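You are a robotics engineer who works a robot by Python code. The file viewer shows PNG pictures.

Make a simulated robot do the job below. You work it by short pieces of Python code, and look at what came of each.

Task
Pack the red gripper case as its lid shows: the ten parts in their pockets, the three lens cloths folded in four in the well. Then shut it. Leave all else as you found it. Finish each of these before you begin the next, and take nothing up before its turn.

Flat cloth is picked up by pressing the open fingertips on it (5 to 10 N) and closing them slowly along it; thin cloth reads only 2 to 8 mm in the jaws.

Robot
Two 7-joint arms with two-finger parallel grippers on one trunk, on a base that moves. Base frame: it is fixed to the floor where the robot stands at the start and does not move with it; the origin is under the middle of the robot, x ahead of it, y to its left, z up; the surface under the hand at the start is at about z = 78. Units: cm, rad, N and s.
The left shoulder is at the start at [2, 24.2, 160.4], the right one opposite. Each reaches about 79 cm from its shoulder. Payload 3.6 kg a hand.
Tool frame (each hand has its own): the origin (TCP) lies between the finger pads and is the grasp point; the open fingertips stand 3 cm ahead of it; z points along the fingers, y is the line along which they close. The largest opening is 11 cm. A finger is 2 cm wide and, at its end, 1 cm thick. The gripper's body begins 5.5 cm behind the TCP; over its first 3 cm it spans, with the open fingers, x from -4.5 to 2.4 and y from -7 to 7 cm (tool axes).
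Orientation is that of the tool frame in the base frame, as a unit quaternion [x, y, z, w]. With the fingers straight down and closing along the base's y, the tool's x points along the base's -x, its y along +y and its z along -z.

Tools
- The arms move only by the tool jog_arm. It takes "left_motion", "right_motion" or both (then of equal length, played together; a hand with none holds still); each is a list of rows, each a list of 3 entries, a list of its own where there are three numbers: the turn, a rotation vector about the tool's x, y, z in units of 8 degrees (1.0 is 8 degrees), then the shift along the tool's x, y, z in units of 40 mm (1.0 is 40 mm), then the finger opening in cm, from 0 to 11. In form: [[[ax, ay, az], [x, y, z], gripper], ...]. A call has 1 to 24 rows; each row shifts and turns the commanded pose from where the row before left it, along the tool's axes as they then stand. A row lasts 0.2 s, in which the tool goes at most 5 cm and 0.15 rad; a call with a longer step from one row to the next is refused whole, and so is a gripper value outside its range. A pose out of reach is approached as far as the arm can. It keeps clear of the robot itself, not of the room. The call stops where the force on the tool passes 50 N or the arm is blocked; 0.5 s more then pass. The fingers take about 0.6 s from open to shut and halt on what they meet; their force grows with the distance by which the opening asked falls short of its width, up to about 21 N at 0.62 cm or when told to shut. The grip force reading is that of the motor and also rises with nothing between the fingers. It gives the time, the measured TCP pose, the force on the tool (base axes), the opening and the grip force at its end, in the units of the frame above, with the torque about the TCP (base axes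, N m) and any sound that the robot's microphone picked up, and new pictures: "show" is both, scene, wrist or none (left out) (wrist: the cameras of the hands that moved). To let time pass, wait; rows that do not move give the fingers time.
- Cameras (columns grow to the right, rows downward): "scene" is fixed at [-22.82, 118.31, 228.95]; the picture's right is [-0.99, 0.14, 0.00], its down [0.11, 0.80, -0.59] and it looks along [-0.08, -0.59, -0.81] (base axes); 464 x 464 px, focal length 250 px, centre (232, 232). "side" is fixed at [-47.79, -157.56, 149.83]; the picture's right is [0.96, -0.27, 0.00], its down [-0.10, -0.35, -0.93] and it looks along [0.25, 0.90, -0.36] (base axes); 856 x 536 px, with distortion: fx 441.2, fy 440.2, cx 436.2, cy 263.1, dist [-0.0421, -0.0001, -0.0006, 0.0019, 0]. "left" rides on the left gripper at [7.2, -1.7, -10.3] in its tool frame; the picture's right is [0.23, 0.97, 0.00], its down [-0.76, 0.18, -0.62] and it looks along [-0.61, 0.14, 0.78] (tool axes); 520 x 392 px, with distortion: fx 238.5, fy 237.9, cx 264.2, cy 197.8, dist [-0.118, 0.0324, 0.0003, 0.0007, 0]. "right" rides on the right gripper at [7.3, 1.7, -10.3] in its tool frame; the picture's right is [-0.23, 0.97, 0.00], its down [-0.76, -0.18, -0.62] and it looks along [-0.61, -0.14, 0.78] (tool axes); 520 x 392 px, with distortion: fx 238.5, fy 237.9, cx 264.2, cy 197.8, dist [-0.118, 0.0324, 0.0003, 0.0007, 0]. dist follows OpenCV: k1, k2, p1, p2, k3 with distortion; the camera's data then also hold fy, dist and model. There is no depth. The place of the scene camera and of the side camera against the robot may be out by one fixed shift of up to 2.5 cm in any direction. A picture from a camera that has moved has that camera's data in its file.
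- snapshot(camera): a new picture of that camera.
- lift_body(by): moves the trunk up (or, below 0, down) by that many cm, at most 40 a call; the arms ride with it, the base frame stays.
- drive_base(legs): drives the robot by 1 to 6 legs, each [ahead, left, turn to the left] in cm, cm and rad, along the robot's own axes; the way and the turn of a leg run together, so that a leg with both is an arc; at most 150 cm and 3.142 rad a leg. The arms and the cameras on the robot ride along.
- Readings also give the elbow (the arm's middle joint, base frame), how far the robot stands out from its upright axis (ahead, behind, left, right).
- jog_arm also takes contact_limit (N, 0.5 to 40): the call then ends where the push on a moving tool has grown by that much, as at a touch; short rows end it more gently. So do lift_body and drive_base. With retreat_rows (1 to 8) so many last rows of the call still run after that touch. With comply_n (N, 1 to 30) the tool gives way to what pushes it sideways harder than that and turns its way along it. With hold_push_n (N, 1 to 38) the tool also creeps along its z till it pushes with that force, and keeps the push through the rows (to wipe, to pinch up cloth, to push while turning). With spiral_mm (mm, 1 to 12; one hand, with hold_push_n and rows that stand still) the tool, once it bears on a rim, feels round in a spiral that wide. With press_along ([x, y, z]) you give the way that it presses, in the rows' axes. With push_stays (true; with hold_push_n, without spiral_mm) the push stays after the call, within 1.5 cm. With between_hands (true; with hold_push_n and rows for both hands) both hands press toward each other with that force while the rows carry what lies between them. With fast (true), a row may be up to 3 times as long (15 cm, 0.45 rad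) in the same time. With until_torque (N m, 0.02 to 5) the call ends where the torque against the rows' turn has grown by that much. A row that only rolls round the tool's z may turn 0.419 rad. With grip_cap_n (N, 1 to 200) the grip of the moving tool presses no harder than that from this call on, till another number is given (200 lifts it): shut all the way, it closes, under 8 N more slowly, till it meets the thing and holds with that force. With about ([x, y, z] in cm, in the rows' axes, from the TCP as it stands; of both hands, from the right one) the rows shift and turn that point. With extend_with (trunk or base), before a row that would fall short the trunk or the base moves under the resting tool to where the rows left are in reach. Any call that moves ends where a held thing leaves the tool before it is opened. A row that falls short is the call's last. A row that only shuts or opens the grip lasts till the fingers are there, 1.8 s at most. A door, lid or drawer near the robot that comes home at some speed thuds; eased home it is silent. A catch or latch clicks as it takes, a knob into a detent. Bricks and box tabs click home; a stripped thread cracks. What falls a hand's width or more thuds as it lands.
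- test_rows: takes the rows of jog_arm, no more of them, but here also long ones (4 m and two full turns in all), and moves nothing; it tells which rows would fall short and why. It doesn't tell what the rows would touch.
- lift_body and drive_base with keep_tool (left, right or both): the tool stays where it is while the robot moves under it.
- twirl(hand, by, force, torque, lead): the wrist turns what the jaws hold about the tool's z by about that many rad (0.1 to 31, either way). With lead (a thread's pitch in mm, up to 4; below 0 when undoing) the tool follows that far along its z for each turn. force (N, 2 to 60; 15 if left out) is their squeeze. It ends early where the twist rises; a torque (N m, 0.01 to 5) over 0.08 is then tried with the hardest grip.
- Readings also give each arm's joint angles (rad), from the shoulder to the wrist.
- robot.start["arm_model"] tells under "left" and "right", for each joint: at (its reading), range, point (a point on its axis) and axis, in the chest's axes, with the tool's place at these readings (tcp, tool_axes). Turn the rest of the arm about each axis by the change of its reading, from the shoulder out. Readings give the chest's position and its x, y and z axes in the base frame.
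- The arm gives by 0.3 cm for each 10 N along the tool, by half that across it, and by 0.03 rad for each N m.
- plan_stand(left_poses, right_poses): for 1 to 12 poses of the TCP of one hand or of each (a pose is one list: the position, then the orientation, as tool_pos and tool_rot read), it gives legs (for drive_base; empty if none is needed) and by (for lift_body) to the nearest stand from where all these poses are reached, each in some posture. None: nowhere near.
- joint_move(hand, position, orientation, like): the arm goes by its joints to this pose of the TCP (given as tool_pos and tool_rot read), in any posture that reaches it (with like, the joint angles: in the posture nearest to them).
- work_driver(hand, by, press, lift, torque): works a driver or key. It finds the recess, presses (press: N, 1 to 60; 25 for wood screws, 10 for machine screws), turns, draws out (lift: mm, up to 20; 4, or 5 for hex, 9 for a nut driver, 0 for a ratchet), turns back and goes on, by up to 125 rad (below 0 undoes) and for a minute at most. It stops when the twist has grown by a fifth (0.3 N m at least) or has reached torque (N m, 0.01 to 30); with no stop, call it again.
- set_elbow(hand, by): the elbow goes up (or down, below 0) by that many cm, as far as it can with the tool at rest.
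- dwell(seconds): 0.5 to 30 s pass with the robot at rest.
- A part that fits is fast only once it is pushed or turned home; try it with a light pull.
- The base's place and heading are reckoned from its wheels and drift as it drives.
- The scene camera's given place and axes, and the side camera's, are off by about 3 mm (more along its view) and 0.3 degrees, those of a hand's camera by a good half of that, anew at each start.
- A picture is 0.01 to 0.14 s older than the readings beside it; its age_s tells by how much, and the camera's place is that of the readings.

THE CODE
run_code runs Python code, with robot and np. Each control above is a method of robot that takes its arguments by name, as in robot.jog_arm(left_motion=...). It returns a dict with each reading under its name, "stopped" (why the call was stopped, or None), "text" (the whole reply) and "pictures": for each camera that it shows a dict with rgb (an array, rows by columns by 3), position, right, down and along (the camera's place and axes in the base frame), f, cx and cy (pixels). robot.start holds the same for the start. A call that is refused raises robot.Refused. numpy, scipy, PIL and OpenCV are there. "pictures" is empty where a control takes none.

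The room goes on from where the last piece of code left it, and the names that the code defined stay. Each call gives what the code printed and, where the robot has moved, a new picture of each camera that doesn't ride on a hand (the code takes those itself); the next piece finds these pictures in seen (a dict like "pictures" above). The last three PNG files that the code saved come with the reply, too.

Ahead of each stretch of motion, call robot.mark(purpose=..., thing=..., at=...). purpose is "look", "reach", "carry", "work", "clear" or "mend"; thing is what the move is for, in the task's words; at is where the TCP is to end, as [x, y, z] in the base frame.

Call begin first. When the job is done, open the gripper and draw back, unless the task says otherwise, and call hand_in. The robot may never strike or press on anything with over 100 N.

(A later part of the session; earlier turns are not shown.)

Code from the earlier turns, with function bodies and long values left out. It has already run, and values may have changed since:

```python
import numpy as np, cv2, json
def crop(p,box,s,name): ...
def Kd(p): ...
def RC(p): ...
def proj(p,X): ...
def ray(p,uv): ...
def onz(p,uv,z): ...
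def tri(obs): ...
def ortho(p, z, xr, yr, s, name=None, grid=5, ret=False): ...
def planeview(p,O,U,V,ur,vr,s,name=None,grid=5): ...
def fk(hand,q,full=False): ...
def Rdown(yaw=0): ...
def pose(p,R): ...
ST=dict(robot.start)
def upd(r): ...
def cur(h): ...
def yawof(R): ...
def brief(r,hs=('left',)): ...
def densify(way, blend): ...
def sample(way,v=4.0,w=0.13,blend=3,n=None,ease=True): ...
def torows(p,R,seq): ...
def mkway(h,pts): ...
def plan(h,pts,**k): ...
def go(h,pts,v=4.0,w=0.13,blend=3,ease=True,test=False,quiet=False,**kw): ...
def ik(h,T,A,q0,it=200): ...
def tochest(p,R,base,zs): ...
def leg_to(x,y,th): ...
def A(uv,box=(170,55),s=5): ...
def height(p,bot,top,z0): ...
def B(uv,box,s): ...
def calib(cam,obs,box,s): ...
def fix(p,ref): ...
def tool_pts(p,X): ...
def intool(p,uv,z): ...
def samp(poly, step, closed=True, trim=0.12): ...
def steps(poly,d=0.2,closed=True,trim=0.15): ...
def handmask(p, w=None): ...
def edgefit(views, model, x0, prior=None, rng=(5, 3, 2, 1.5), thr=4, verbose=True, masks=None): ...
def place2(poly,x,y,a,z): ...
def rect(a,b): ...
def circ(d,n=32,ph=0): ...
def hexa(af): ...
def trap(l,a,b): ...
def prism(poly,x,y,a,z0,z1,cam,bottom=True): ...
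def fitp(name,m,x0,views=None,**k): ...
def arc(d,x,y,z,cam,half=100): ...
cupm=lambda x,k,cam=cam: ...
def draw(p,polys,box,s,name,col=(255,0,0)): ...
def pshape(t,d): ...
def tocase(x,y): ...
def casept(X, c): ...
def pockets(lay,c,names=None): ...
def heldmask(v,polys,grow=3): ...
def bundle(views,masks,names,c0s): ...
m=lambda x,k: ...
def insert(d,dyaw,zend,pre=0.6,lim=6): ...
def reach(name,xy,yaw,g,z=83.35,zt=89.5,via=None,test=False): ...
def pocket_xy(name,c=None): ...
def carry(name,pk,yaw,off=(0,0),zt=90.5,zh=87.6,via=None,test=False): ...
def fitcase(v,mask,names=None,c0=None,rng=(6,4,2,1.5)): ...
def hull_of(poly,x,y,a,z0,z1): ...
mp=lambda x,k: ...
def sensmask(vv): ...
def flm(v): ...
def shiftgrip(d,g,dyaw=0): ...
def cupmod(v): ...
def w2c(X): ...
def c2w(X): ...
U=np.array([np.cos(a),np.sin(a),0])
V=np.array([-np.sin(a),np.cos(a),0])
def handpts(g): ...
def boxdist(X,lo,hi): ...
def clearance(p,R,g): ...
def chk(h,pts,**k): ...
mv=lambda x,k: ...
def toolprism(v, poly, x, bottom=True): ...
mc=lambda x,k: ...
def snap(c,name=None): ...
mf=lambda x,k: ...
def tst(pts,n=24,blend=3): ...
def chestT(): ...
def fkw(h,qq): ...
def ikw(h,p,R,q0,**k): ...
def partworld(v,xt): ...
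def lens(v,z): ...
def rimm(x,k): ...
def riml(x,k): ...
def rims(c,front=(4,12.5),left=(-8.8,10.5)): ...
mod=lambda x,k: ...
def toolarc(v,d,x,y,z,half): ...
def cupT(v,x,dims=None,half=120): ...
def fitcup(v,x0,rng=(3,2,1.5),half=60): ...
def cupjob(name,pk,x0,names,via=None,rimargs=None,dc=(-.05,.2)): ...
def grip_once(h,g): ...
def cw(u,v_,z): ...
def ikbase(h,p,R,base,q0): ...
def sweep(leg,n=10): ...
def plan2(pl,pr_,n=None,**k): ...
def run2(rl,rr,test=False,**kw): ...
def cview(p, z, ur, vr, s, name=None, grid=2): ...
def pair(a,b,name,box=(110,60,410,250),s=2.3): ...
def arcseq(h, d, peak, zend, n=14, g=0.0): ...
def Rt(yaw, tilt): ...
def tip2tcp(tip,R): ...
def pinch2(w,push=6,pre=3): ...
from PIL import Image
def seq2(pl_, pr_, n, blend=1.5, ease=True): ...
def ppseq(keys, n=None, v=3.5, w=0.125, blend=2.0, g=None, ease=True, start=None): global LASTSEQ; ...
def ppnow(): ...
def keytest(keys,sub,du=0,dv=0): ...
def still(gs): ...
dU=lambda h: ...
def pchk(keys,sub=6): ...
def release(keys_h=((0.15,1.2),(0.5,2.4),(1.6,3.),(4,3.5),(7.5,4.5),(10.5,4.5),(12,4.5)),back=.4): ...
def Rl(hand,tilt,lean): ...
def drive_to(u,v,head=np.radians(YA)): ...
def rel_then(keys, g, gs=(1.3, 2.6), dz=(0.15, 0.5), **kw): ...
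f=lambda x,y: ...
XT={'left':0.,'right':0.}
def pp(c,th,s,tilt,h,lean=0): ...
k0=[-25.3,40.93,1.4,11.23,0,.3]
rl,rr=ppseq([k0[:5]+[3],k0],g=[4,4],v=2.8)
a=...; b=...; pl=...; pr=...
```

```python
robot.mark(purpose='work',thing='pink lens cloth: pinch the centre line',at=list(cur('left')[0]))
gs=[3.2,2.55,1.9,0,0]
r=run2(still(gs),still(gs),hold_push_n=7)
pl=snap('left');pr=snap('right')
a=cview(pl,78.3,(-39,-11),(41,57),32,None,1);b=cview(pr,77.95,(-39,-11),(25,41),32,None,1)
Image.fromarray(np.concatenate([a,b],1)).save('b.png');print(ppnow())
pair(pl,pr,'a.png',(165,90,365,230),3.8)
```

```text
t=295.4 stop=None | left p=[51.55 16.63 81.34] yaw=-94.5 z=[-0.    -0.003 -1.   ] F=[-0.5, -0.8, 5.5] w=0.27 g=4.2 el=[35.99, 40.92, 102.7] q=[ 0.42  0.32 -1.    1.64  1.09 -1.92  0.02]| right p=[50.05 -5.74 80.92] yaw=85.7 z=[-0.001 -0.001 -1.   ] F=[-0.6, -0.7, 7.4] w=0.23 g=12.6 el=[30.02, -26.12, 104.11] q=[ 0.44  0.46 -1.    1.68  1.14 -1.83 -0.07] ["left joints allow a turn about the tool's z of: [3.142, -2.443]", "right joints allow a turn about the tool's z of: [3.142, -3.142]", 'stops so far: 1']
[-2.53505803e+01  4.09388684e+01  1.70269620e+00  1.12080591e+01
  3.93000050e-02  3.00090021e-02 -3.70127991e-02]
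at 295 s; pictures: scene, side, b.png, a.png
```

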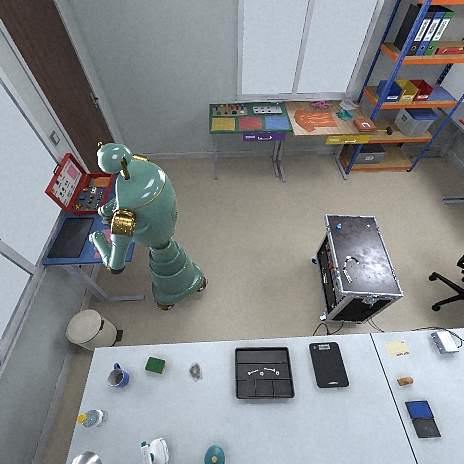

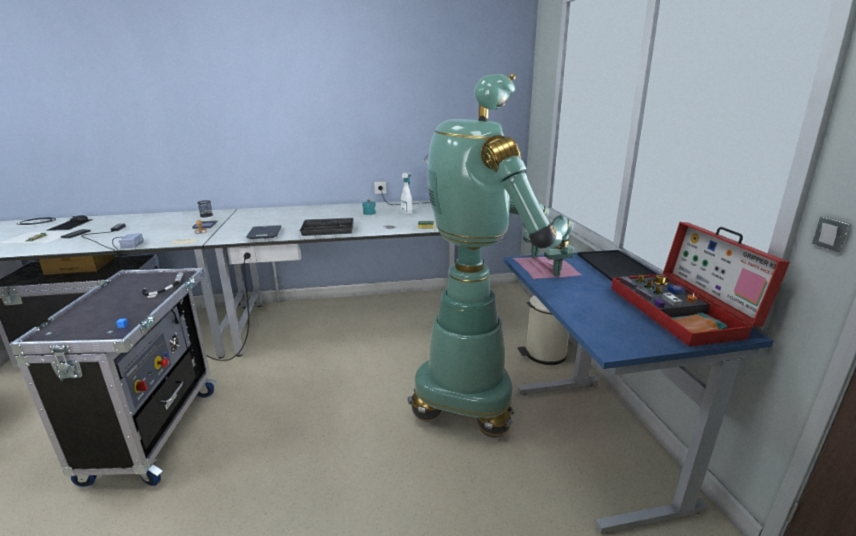

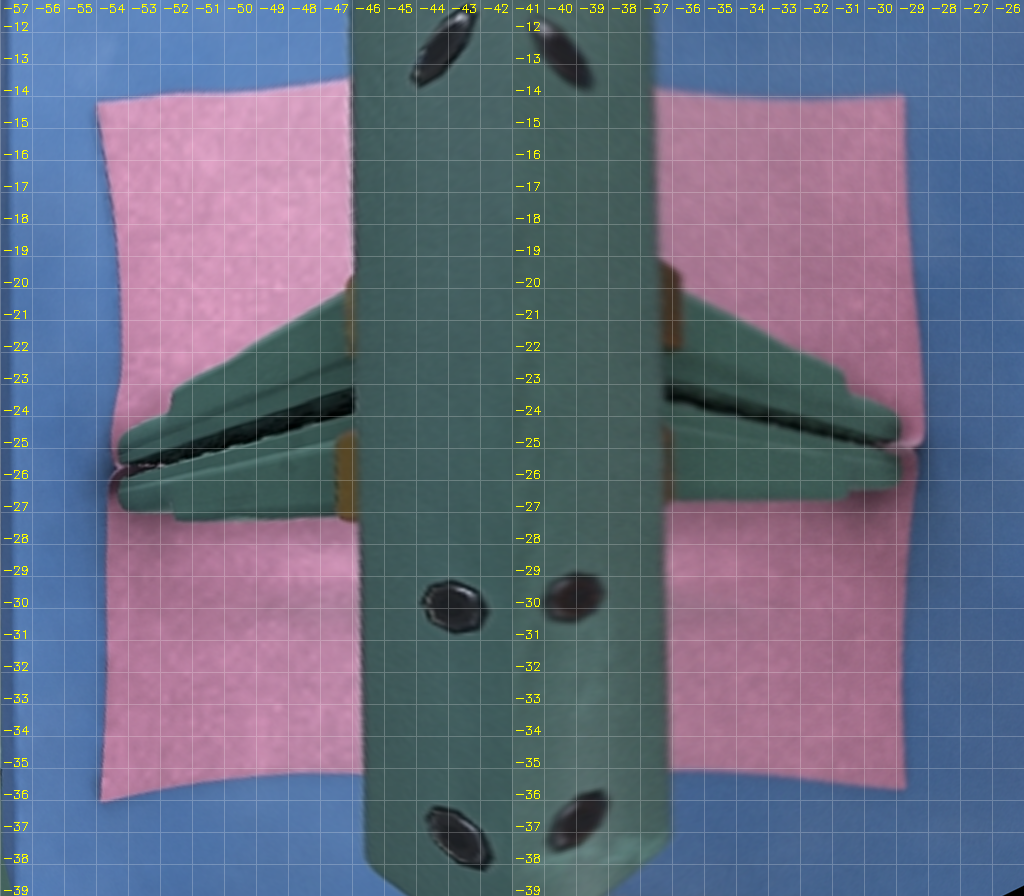

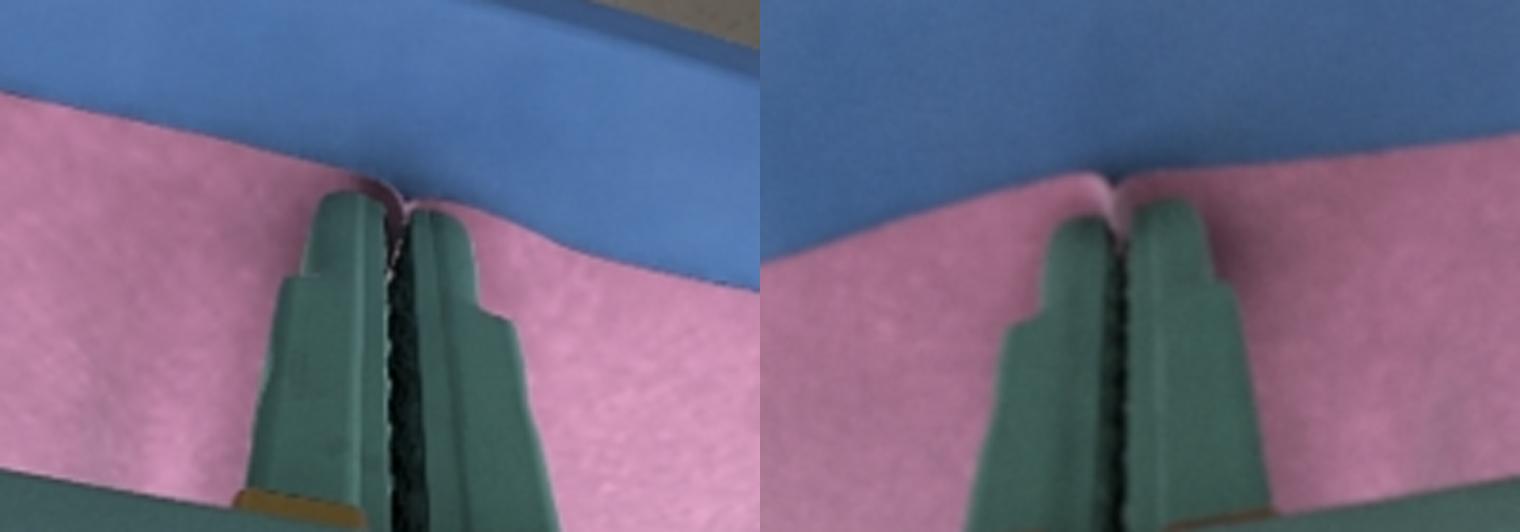

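```python
k=ppnow();s=k[3]-.04
robot.mark(purpose='work',thing='pink lens cloth: first fold',at=list(pp((-18.3,k[1]),k[2],s,0,.8)['left'][0]))
rl,rr=ppseq([[k[0]-1.2,k[1],k[2],s,0,5],[-29.5,k[1],k[2],s,0,11],[-32,k[1],k[2],s,0,12.5]],v=2.2,g=[0,0,0])
if run2(rl,rr,test=True):
    r=run2(rl,rr)
    pl=snap('left');pr=snap('right');pair(pl,pr,'a.png',(115,40,415,240),2.6)
    if not r['stopped'] and ST['left_width']>.1 and ST['right_width']>.1:
        rl,rr=ppseq([[-28.5,k[1],k[2],s,0,10.6],[-22.5,k[1],k[2],s,0,5.2],[-18.3,k[1],k[2],s,0,.85]],v=1.8,g=[0,0,0])
        if run2(rl,rr,test=True): r=run2(rl,rr)
pl=snap('left');pr=snap('right')
a=cview(pl,78.4,(-33,-14),(41,57),36,None,1);b=cview(pr,78.05,(-33,-14),(25,41),36,None,1)
Image.fromarray(np.concatenate([a,b],1)).save('b.png');print(ppnow())
```

```text
9 every row is in reach
t=297.6 stop=None | left p=[44.97 17.19 93.52] yaw=-93.8 z=[ 0.     0.006 -1.   ] F=[0.4, -0.2, 0.0] w=0.23 g=3.8 el=[38.49, 44.31, 104.98] q=[ 0.53  0.44 -1.11  2.17  1.62 -2.48  0.73]| right p=[43.35 -5.21 93.07] yaw=86.1 z=[ 0.003 -0.    -1.   ] F=[0.4, 0.4, -0.2] w=0.23 g=12.6 el=[30.2, -30.39, 106.69] q=[ 0.5   0.61 -1.05  2.23  1.56 -2.32  0.51] ["left joints allow a turn about the tool's z of: [3.84, -2.269]", "right joints allow a turn about the tool's z of: [2.443, -3.491]", 'stops so far: 1']
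12 every row is in reach
t=300.9 stop=None | left p=[58.69 15.91 82.11] yaw=-93.4 z=[-0.    -0.003 -1.   ] F=[0.2, -0.4, 0.4] w=0.23 g=3.6 el=[40.2, 38.0, 104.61] q=[ 0.58  0.23 -0.96  1.4   1.14 -1.86 -0.11]| right p=[57.11 -6.25 81.79] yaw=86.2 z=[ 0.     0.003 -1.   ] F=[0.0, 0.3, 0.2] w=0.23 g=12.6 el=[34.2, -23.51, 105.18] q=[ 0.57  0.35 -0.95  1.44  1.18 -1.82 -0.23] ["left joints allow a turn about the tool's z of: [2.967, -2.793]", "right joints allow a turn about the tool's z of: [3.491, -2.793]", 'stops so far: 1']
[-1.82226234e+01  4.10199067e+01  1.46999436e+00  1.10996490e+01
  1.61929921e-01  8.50012000e-01  2.86000633e-04]
at 301 s; pictures: scene, side, a.png, b.png
```

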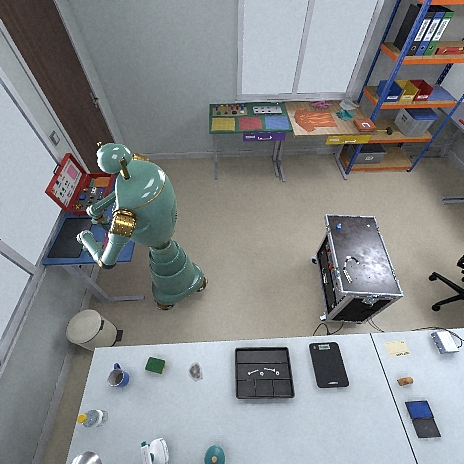

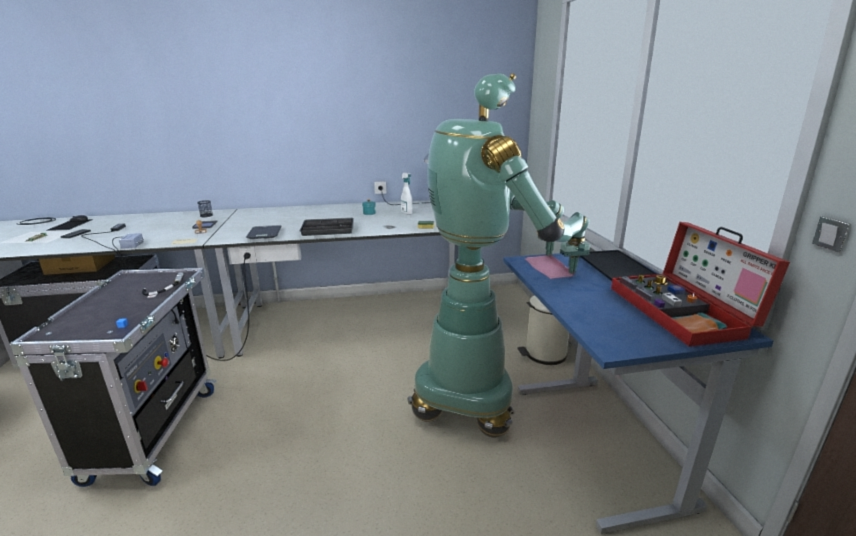

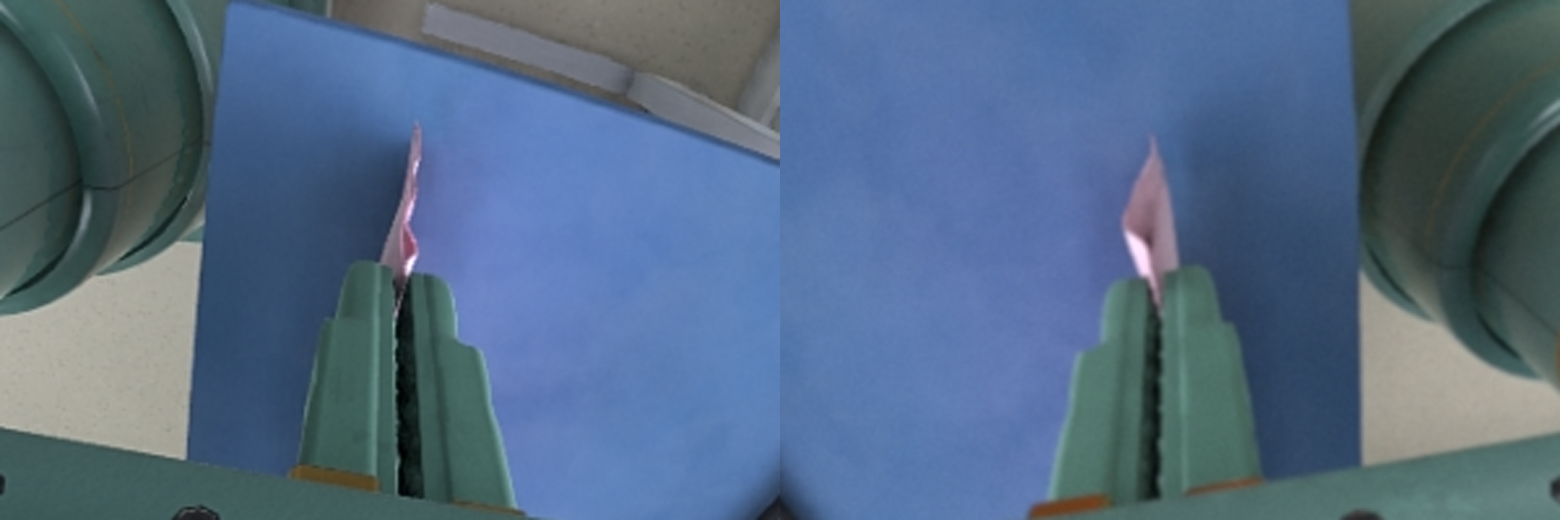

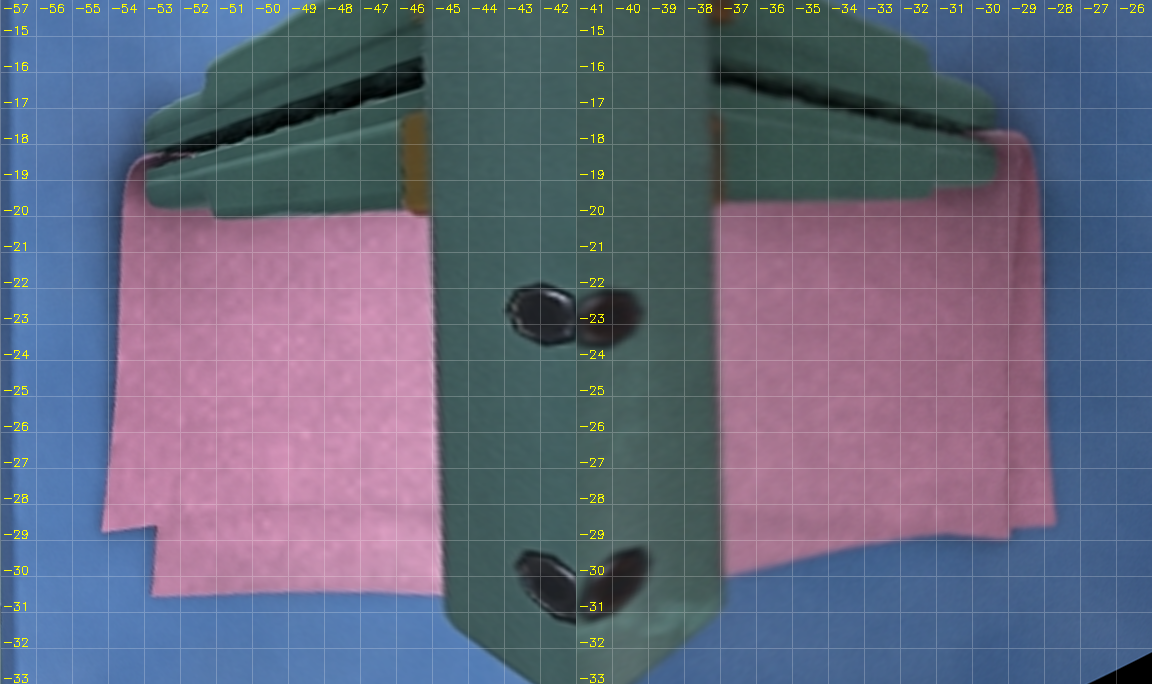

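```python
k=ppnow()
rl,rr=rel_then([[k[0],k[1],k[2],k[3],0,4.5],[-21.5,41,-45,8,6,6.5],[-23.9,41,-88,5.0,12,3.5]],[3.4,3.7,3.7],w=.135)
if run2(rl,rr,test=True):
    robot.mark(purpose='reach',thing='pink lens cloth: second fold',at=list(pp((-23.9,41),-88,5,12,0)['left'][0]))
    r=run2(rl,rr)
    pl=snap('left','pL1');pr=snap('right','pR1')
    Image.fromarray(np.concatenate([pl['rgb'],pr['rgb']],1)).resize((1560,588),Image.LANCZOS).save('a.png')
    a=cview(pl,78.35,(-33,-14),(25,56),34,None,1);b=cview(pr,78.0,(-33,-14),(25,56),34,None,1)
    Image.fromarray(np.concatenate([a,b],0)).save('b.png');print(ppnow())
```

```text
17 every row is in reach
t=304.9 stop=None | left p=[57.73  4.99 84.71] yaw=176.1 z=[-0.206  0.015 -0.978] F=[0.5, 0.0, 0.2] w=3.72 g=0.1 el=[44.71, 27.48, 109.01] q=[ 0.82 -0.08 -1.11  0.97  1.42 -1.93 -1.6 ]| right p=[46.55  5.7  84.25] yaw=-3.5 z=[ 0.209 -0.012 -0.978] F=[0.4, 0.1, 0.0] w=3.72 g=0.1 el=[23.11, -15.21, 99.61] q=[ 0.14  0.11 -0.9   1.83  0.65 -2.03  1.55] ["left joints allow a turn about the tool's z of: [1.396, -4.712]", "right joints allow a turn about the tool's z of: [0.698, -5.585]", 'stops so far: 1']
[-2.40027225e+01  4.09798371e+01 -8.80677300e+01  4.97735667e+00
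  1.20033008e+01  3.44559821e+00 -8.45180091e-02]
at 305 s; pictures: scene, side, a.png, b.png
```

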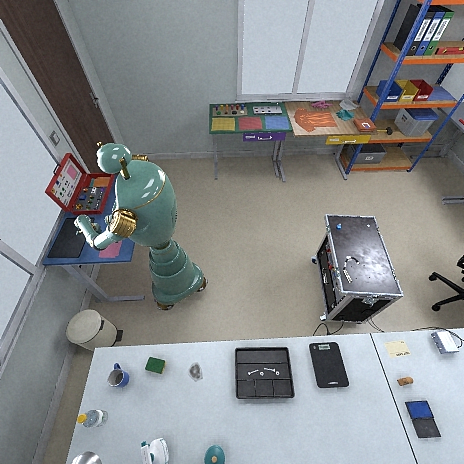

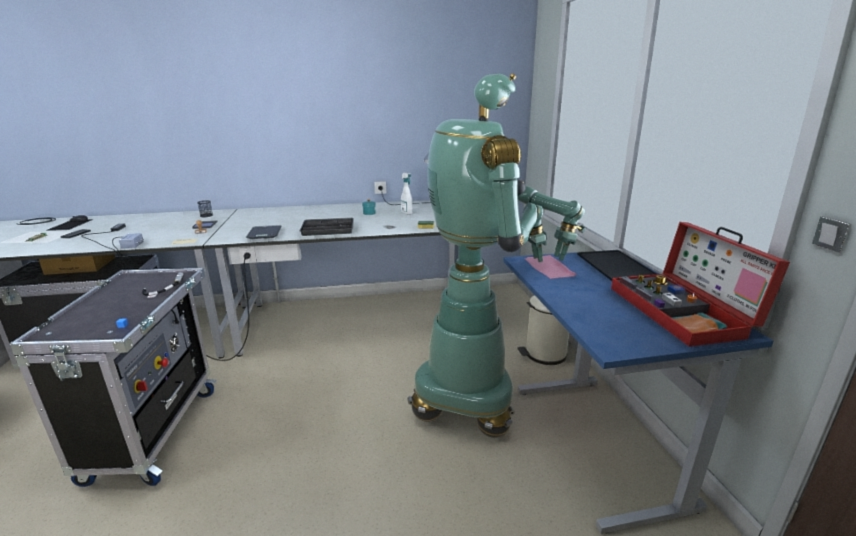

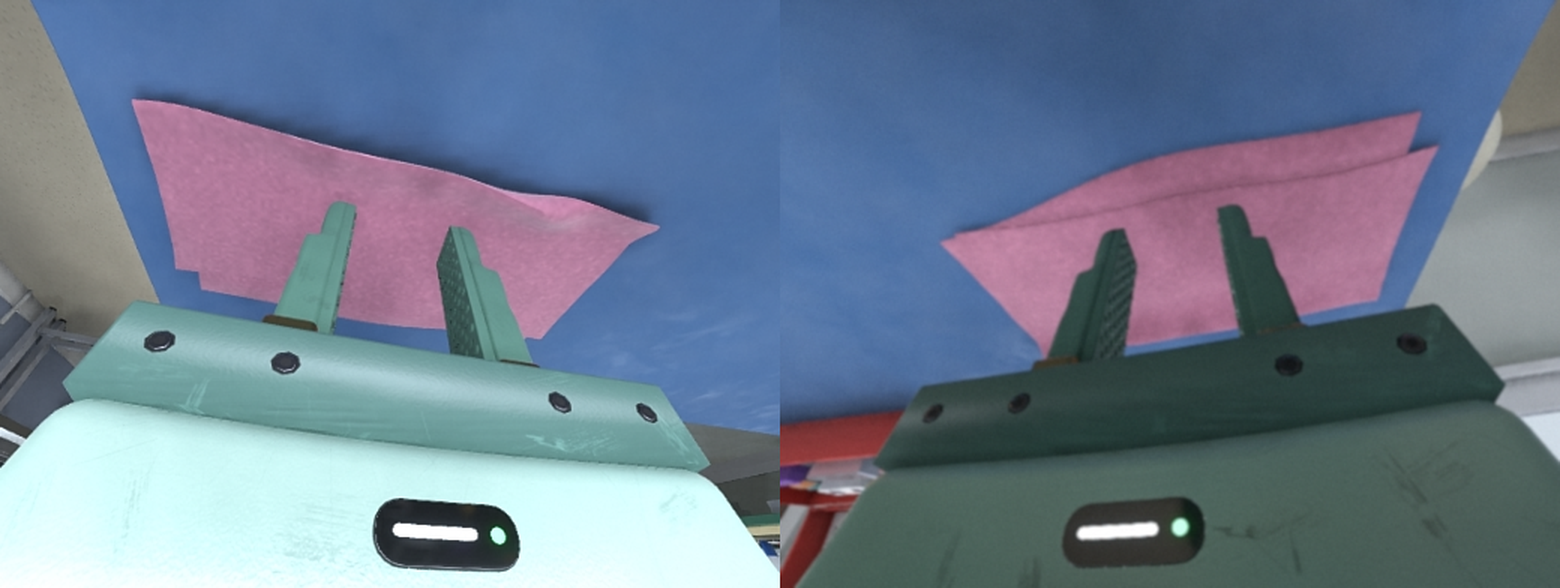

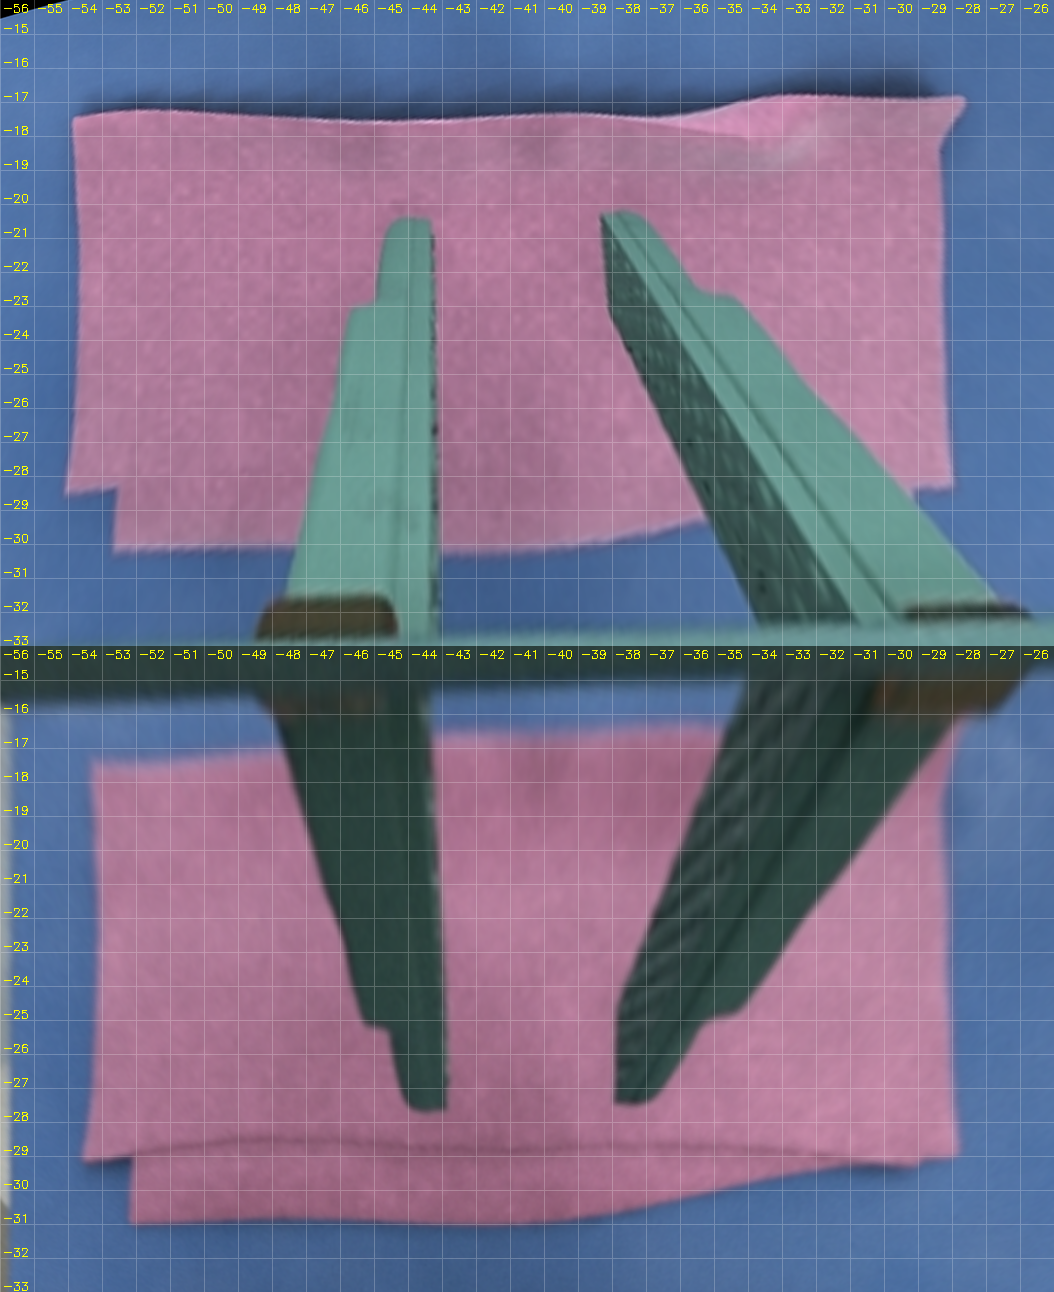

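```python
Q=pp((0,0),-88,5,12,0);RLf,RRn=Q['left'][1],Q['right'][1]
p1=tip2tcp(cw(-26.8,43.0,78.4),RRn)
pts=[(p1+[0,0,1.2],RRn,6),(p1,RRn,6)]
go('right',pts,v=1.6,blend=1,test=True)
robot.mark(purpose='work',thing='pink lens cloth: even the top layer',at=list(p1-U-V))
go('right',pts,v=1.6,blend=1)
r=upd(robot.jog_arm(right_motion=still([6]*4),hold_push_n=3.5));brief(r,('right',))
if ST['right_contact_force'][2]<1.5: r=upd(robot.jog_arm(right_motion=still([6]*3),hold_push_n=3.5));brief(r,('right',))
p,R=cur('right');d=-1.1*U-1.15*V
r=upd(robot.jog_arm(right_motion=torows(p,R,[(p+d*x,R,6.) for x in(.18,.5,.82,1)]),hold_push_n=3.5));brief(r,('right',))
pl=snap('left');pr=snap('right')
a=cview(pl,78.35,(-33,-14),(25,56),34,None,1);b=cview(pr,78.0,(-33,-14),(25,56),34,None,1)
Image.fromarray(np.concatenate([a,b],0)).save('b.png');print(ppnow())
```

```text
4 rows: every row is in reach
t=306.1 stop=None | right p=[49.    7.67 81.39] yaw=-3.4 z=[ 0.207 -0.014 -0.978] F=[0.2, 0.3, 0.2] w=6.00 g=0.1 el=[25.71, -13.59, 100.01] q=[ 0.22  0.06 -0.94  1.62  0.6  -1.87  1.51] ["right joints allow a turn about the tool's z of: [0.698, -5.411]", 'stops so far: 1']
t=307.1 stop=None | right p=[49.    7.63 81.05] yaw=-3.4 z=[ 0.207 -0.014 -0.978] F=[-0.9, 0.3, 2.9] w=6.00 g=0.1 el=[25.8, -13.7, 99.99] q=[ 0.23  0.06 -0.94  1.61  0.59 -1.86  1.5 ] ["right joints allow a turn about the tool's z of: [0.524, -5.411]", 'stops so far: 1']
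t=308.3 stop=None | right p=[47.89  6.67 81.06] yaw=-3.3 z=[ 0.211 -0.012 -0.978] F=[1.9, 2.0, 5.5] w=6.00 g=0.1 el=[24.69, -14.69, 99.79] q=[ 0.19  0.1  -0.94  1.67  0.59 -1.86  1.51] ["right joints allow a turn about the tool's z of: [0.698, -5.411]", 'stops so far: 1']
[-23.38228327  41.55244701 -94.67472764   4.36376273  11.98122418
   1.84622828  -0.09897924]
at 308 s; pictures: scene, side, b.png
```

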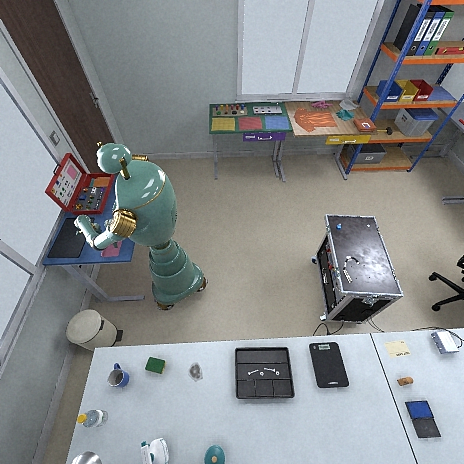

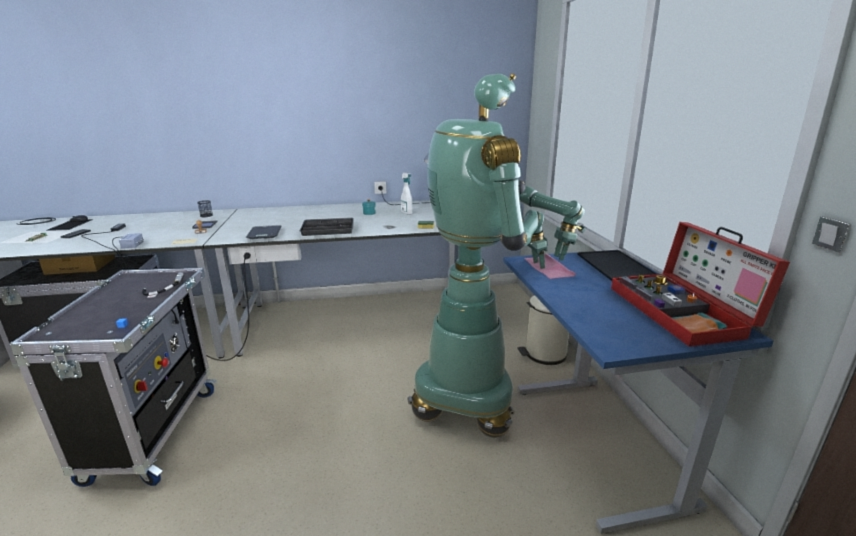

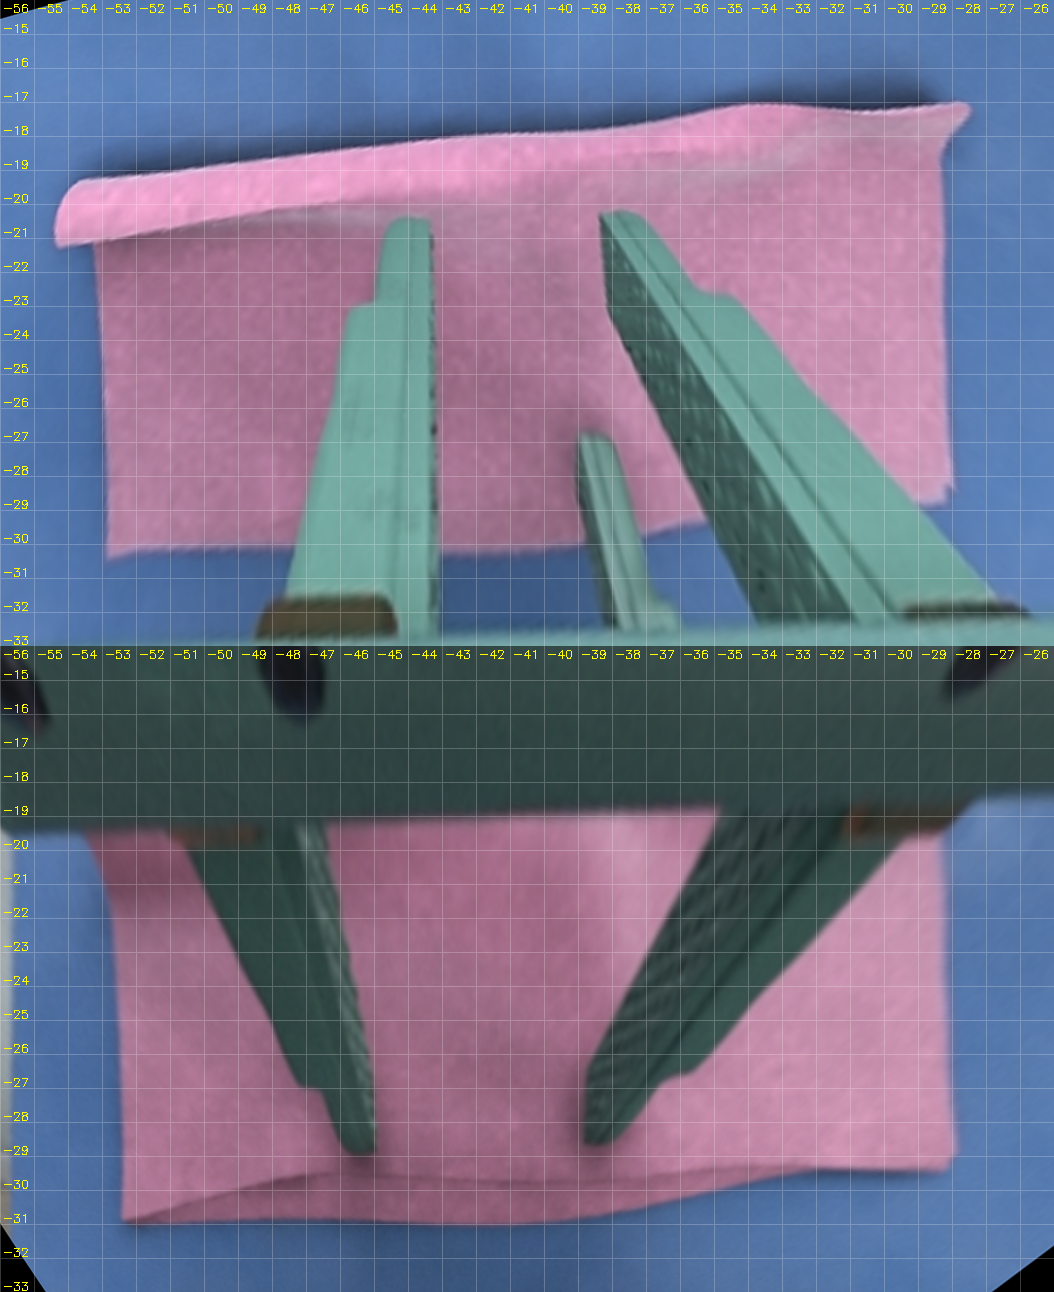

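```python
Q=pp((0,0),-85,5,13,0);RLf,RRn=Q['left'][1],Q['right'][1]
pR=tip2tcp(cw(-29.45,40.2,78.3),RRn);pL=tip2tcp(cw(-20.6,40.7,78.28+2.6),RLf)
q0=cur('right')[0];p0=cur('left')[0]
rl,rr=seq2([(p0*.8+pL*.2,RLf,3.7),(p0*.2+pL*.8,RLf,3.7),(pL,RLf,3.7)],[(q0+[0,0,1],RRn,6),(pR+[0,0,.9],RRn,3.7),(pR,RRn,3.7)],7,blend=.4)
if run2(rl,rr,test=True):
    robot.mark(purpose='reach',thing='pink lens cloth: second fold',at=list(pR))
    run2(rl,rr)
    r=upd(robot.jog_arm(right_motion=still([3.7]*4),hold_push_n=7));brief(r,('right',))
    pl=snap('left');pr=snap('right')
    a=cview(pl,78.35,(-33,-14),(25,56),34,None,1);b=cview(pr,78.0,(-33,-22),(25,56),34,None,1)
    Image.fromarray(np.concatenate([a,b],0)).save('b.png');print(ppnow())
```

```text
7 every row is in reach
t=310.3 stop=None | left p=[56.16  4.67 83.78] yaw=179.6 z=[-0.227  0.005 -0.974] F=[-0.2, -0.1, -0.2] w=3.72 g=0.0 el=[44.0, 27.68, 108.21] q=[ 0.78 -0.08 -1.11  0.99  1.41 -1.92 -1.53]| right p=[45.92  5.06 81.02] yaw=-0.6 z=[ 0.221 -0.005 -0.975] F=[0.2, 0.3, 0.9] w=3.72 g=0.0 el=[22.88, -16.89, 99.71] q=[ 0.14  0.17 -0.95  1.76  0.58 -1.85  1.47] ["left joints allow a turn about the tool's z of: [1.396, -4.538]", "right joints allow a turn about the tool's z of: [1.047, -5.585]", 'stops so far: 1']
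t=311.2 stop=None | right p=[45.91  5.06 81.  ] yaw=-0.6 z=[ 0.221 -0.005 -0.975] F=[-1.0, -0.2, 6.8] w=3.72 g=0.4 el=[22.88, -16.89, 99.71] q=[ 0.14  0.17 -0.95  1.76  0.58 -1.85  1.47] ["right joints allow a turn about the tool's z of: [1.047, -5.585]", 'stops so far: 1']
[-2.50737698e+01  4.03990969e+01 -8.66386575e+01  4.45250402e+00
  1.29210776e+01  1.37099723e+00  1.25175905e-02]
at 311 s; pictures: scene, side, b.png
```

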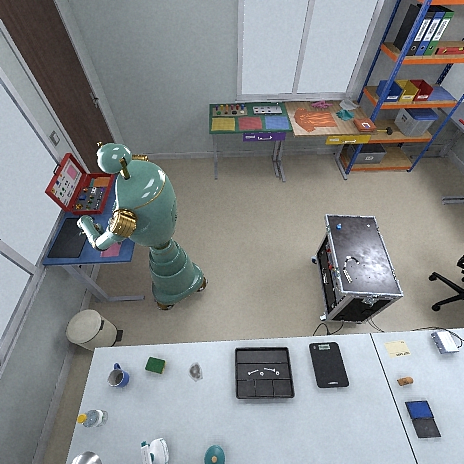

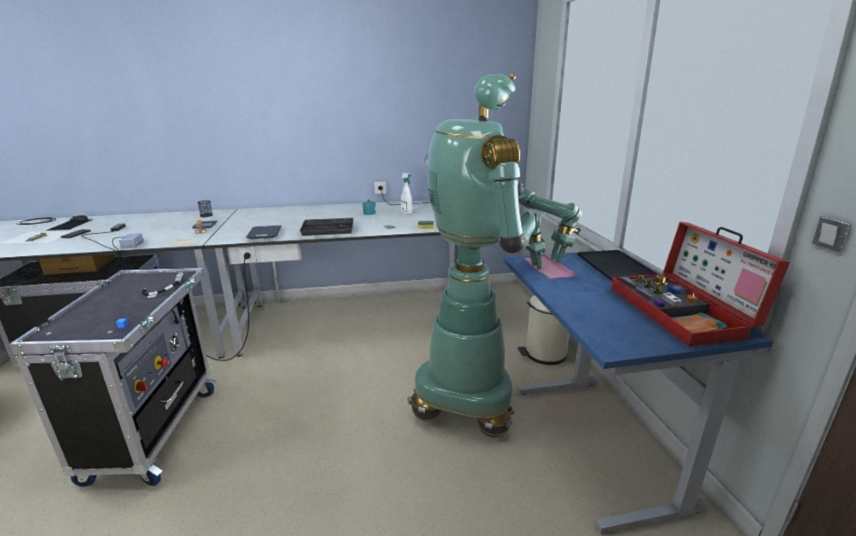

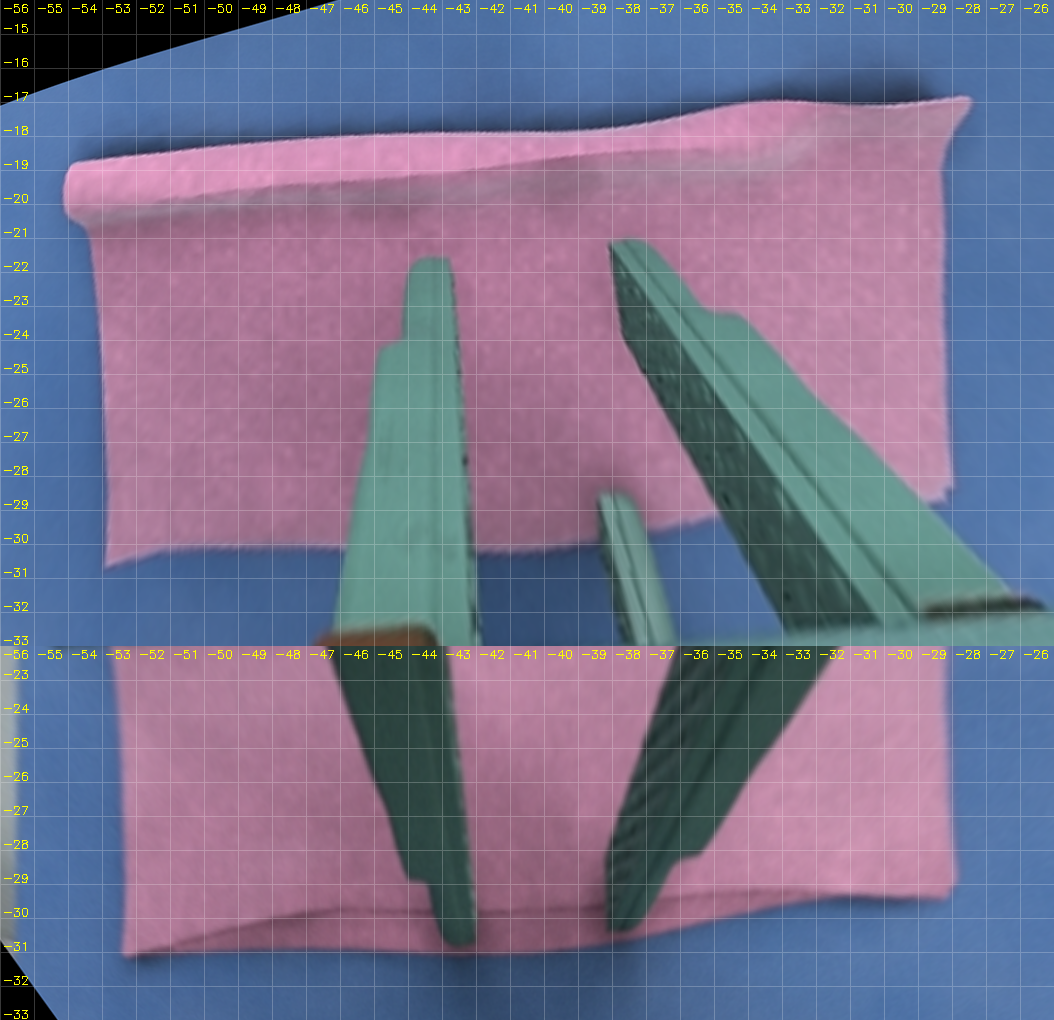

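```python
pL=tip2tcp(cw(-20.65,40.8,78.8),RLf)
go('left',[(pL,RLf,3.7)],v=1.0)
r=run2(still([3.7]*4),still([3.7]*4),hold_push_n=7)
if ST['left_contact_force'][2]<4: r=run2(still([3.7]*2),still([3.7]*2),hold_push_n=7)
pl=snap('left');c=cview(pl,78.35,(-26,-14),(25,56),34,None,1)
robot.mark(purpose='work',thing='pink lens cloth: pinch the centre line',at=list(cur('left')[0]))
gs=[3.1,2.5,1.9,0,0]
r=run2(still(gs),still(gs),hold_push_n=7)
pl=snap('left');pr=snap('right')
a=cview(pl,78.35,(-28,-14),(25,56),34,None,1);b=cview(pr,78.0,(-33,-20),(25,56),34,None,1)
Image.fromarray(np.concatenate([c,a,b],0)).save('b.png');print(ppnow())
pair(pl,pr,'a.png',(165,90,365,230),3.8)
```

```text
t=312.6 stop=None | left p=[56.16  4.86 81.77] yaw=179.4 z=[-0.221 -0.003 -0.975] F=[0.1, -0.4, 0.3] w=3.72 g=0.1 el=[43.6, 27.2, 108.0] q=[ 0.77 -0.1  -1.12  0.92  1.36 -1.82 -1.62] ["left joints allow a turn about the tool's z of: [1.396, -4.363]", 'stops so far: 1']
t=313.7 stop=None | left p=[56.08  4.82 81.46] yaw=179.5 z=[-0.217 -0.003 -0.976] F=[0.0, 2.2, 8.8] w=3.72 g=0.0 el=[43.52, 27.1, 107.99] q=[ 0.77 -0.1  -1.12  0.9   1.35 -1.81 -1.62]| right p=[45.91  5.07 81.  ] yaw=-0.5 z=[ 0.221 -0.007 -0.975] F=[-0.2, -0.7, 6.1] w=3.72 g=0.4 el=[23.01, -16.8, 99.69] q=[ 0.14  0.17 -0.95  1.76  0.58 -1.85  1.47] ["left joints allow a turn about the tool's z of: [1.396, -4.363]", "right joints allow a turn about the tool's z of: [1.047, -5.585]", 'stops so far: 1']
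t=320.6 stop=None | left p=[56.06  4.77 81.47] yaw=179.5 z=[-0.223  0.001 -0.975] F=[-0.9, -0.4, 6.0] w=0.19 g=11.4 el=[43.5, 26.91, 108.02] q=[ 0.77 -0.1  -1.12  0.89  1.35 -1.81 -1.63]| right p=[45.98  5.1  81.03] yaw=-0.8 z=[ 0.221 -0.006 -0.975] F=[-0.4, -0.6, 9.1] w=0.23 g=20.7 el=[22.89, -16.7, 99.69] q=[ 0.14  0.16 -0.94  1.75  0.58 -1.85  1.47] ["left joints allow a turn about the tool's z of: [1.396, -4.363]", "right joints allow a turn about the tool's z of: [1.047, -5.585]", 'stops so far: 1']
[-25.08281589  40.45181394 -86.48365427   4.37814813  12.79779153
   0.22456943   0.1380591 ]
at 321 s; pictures: scene, side, b.png, a.png
```

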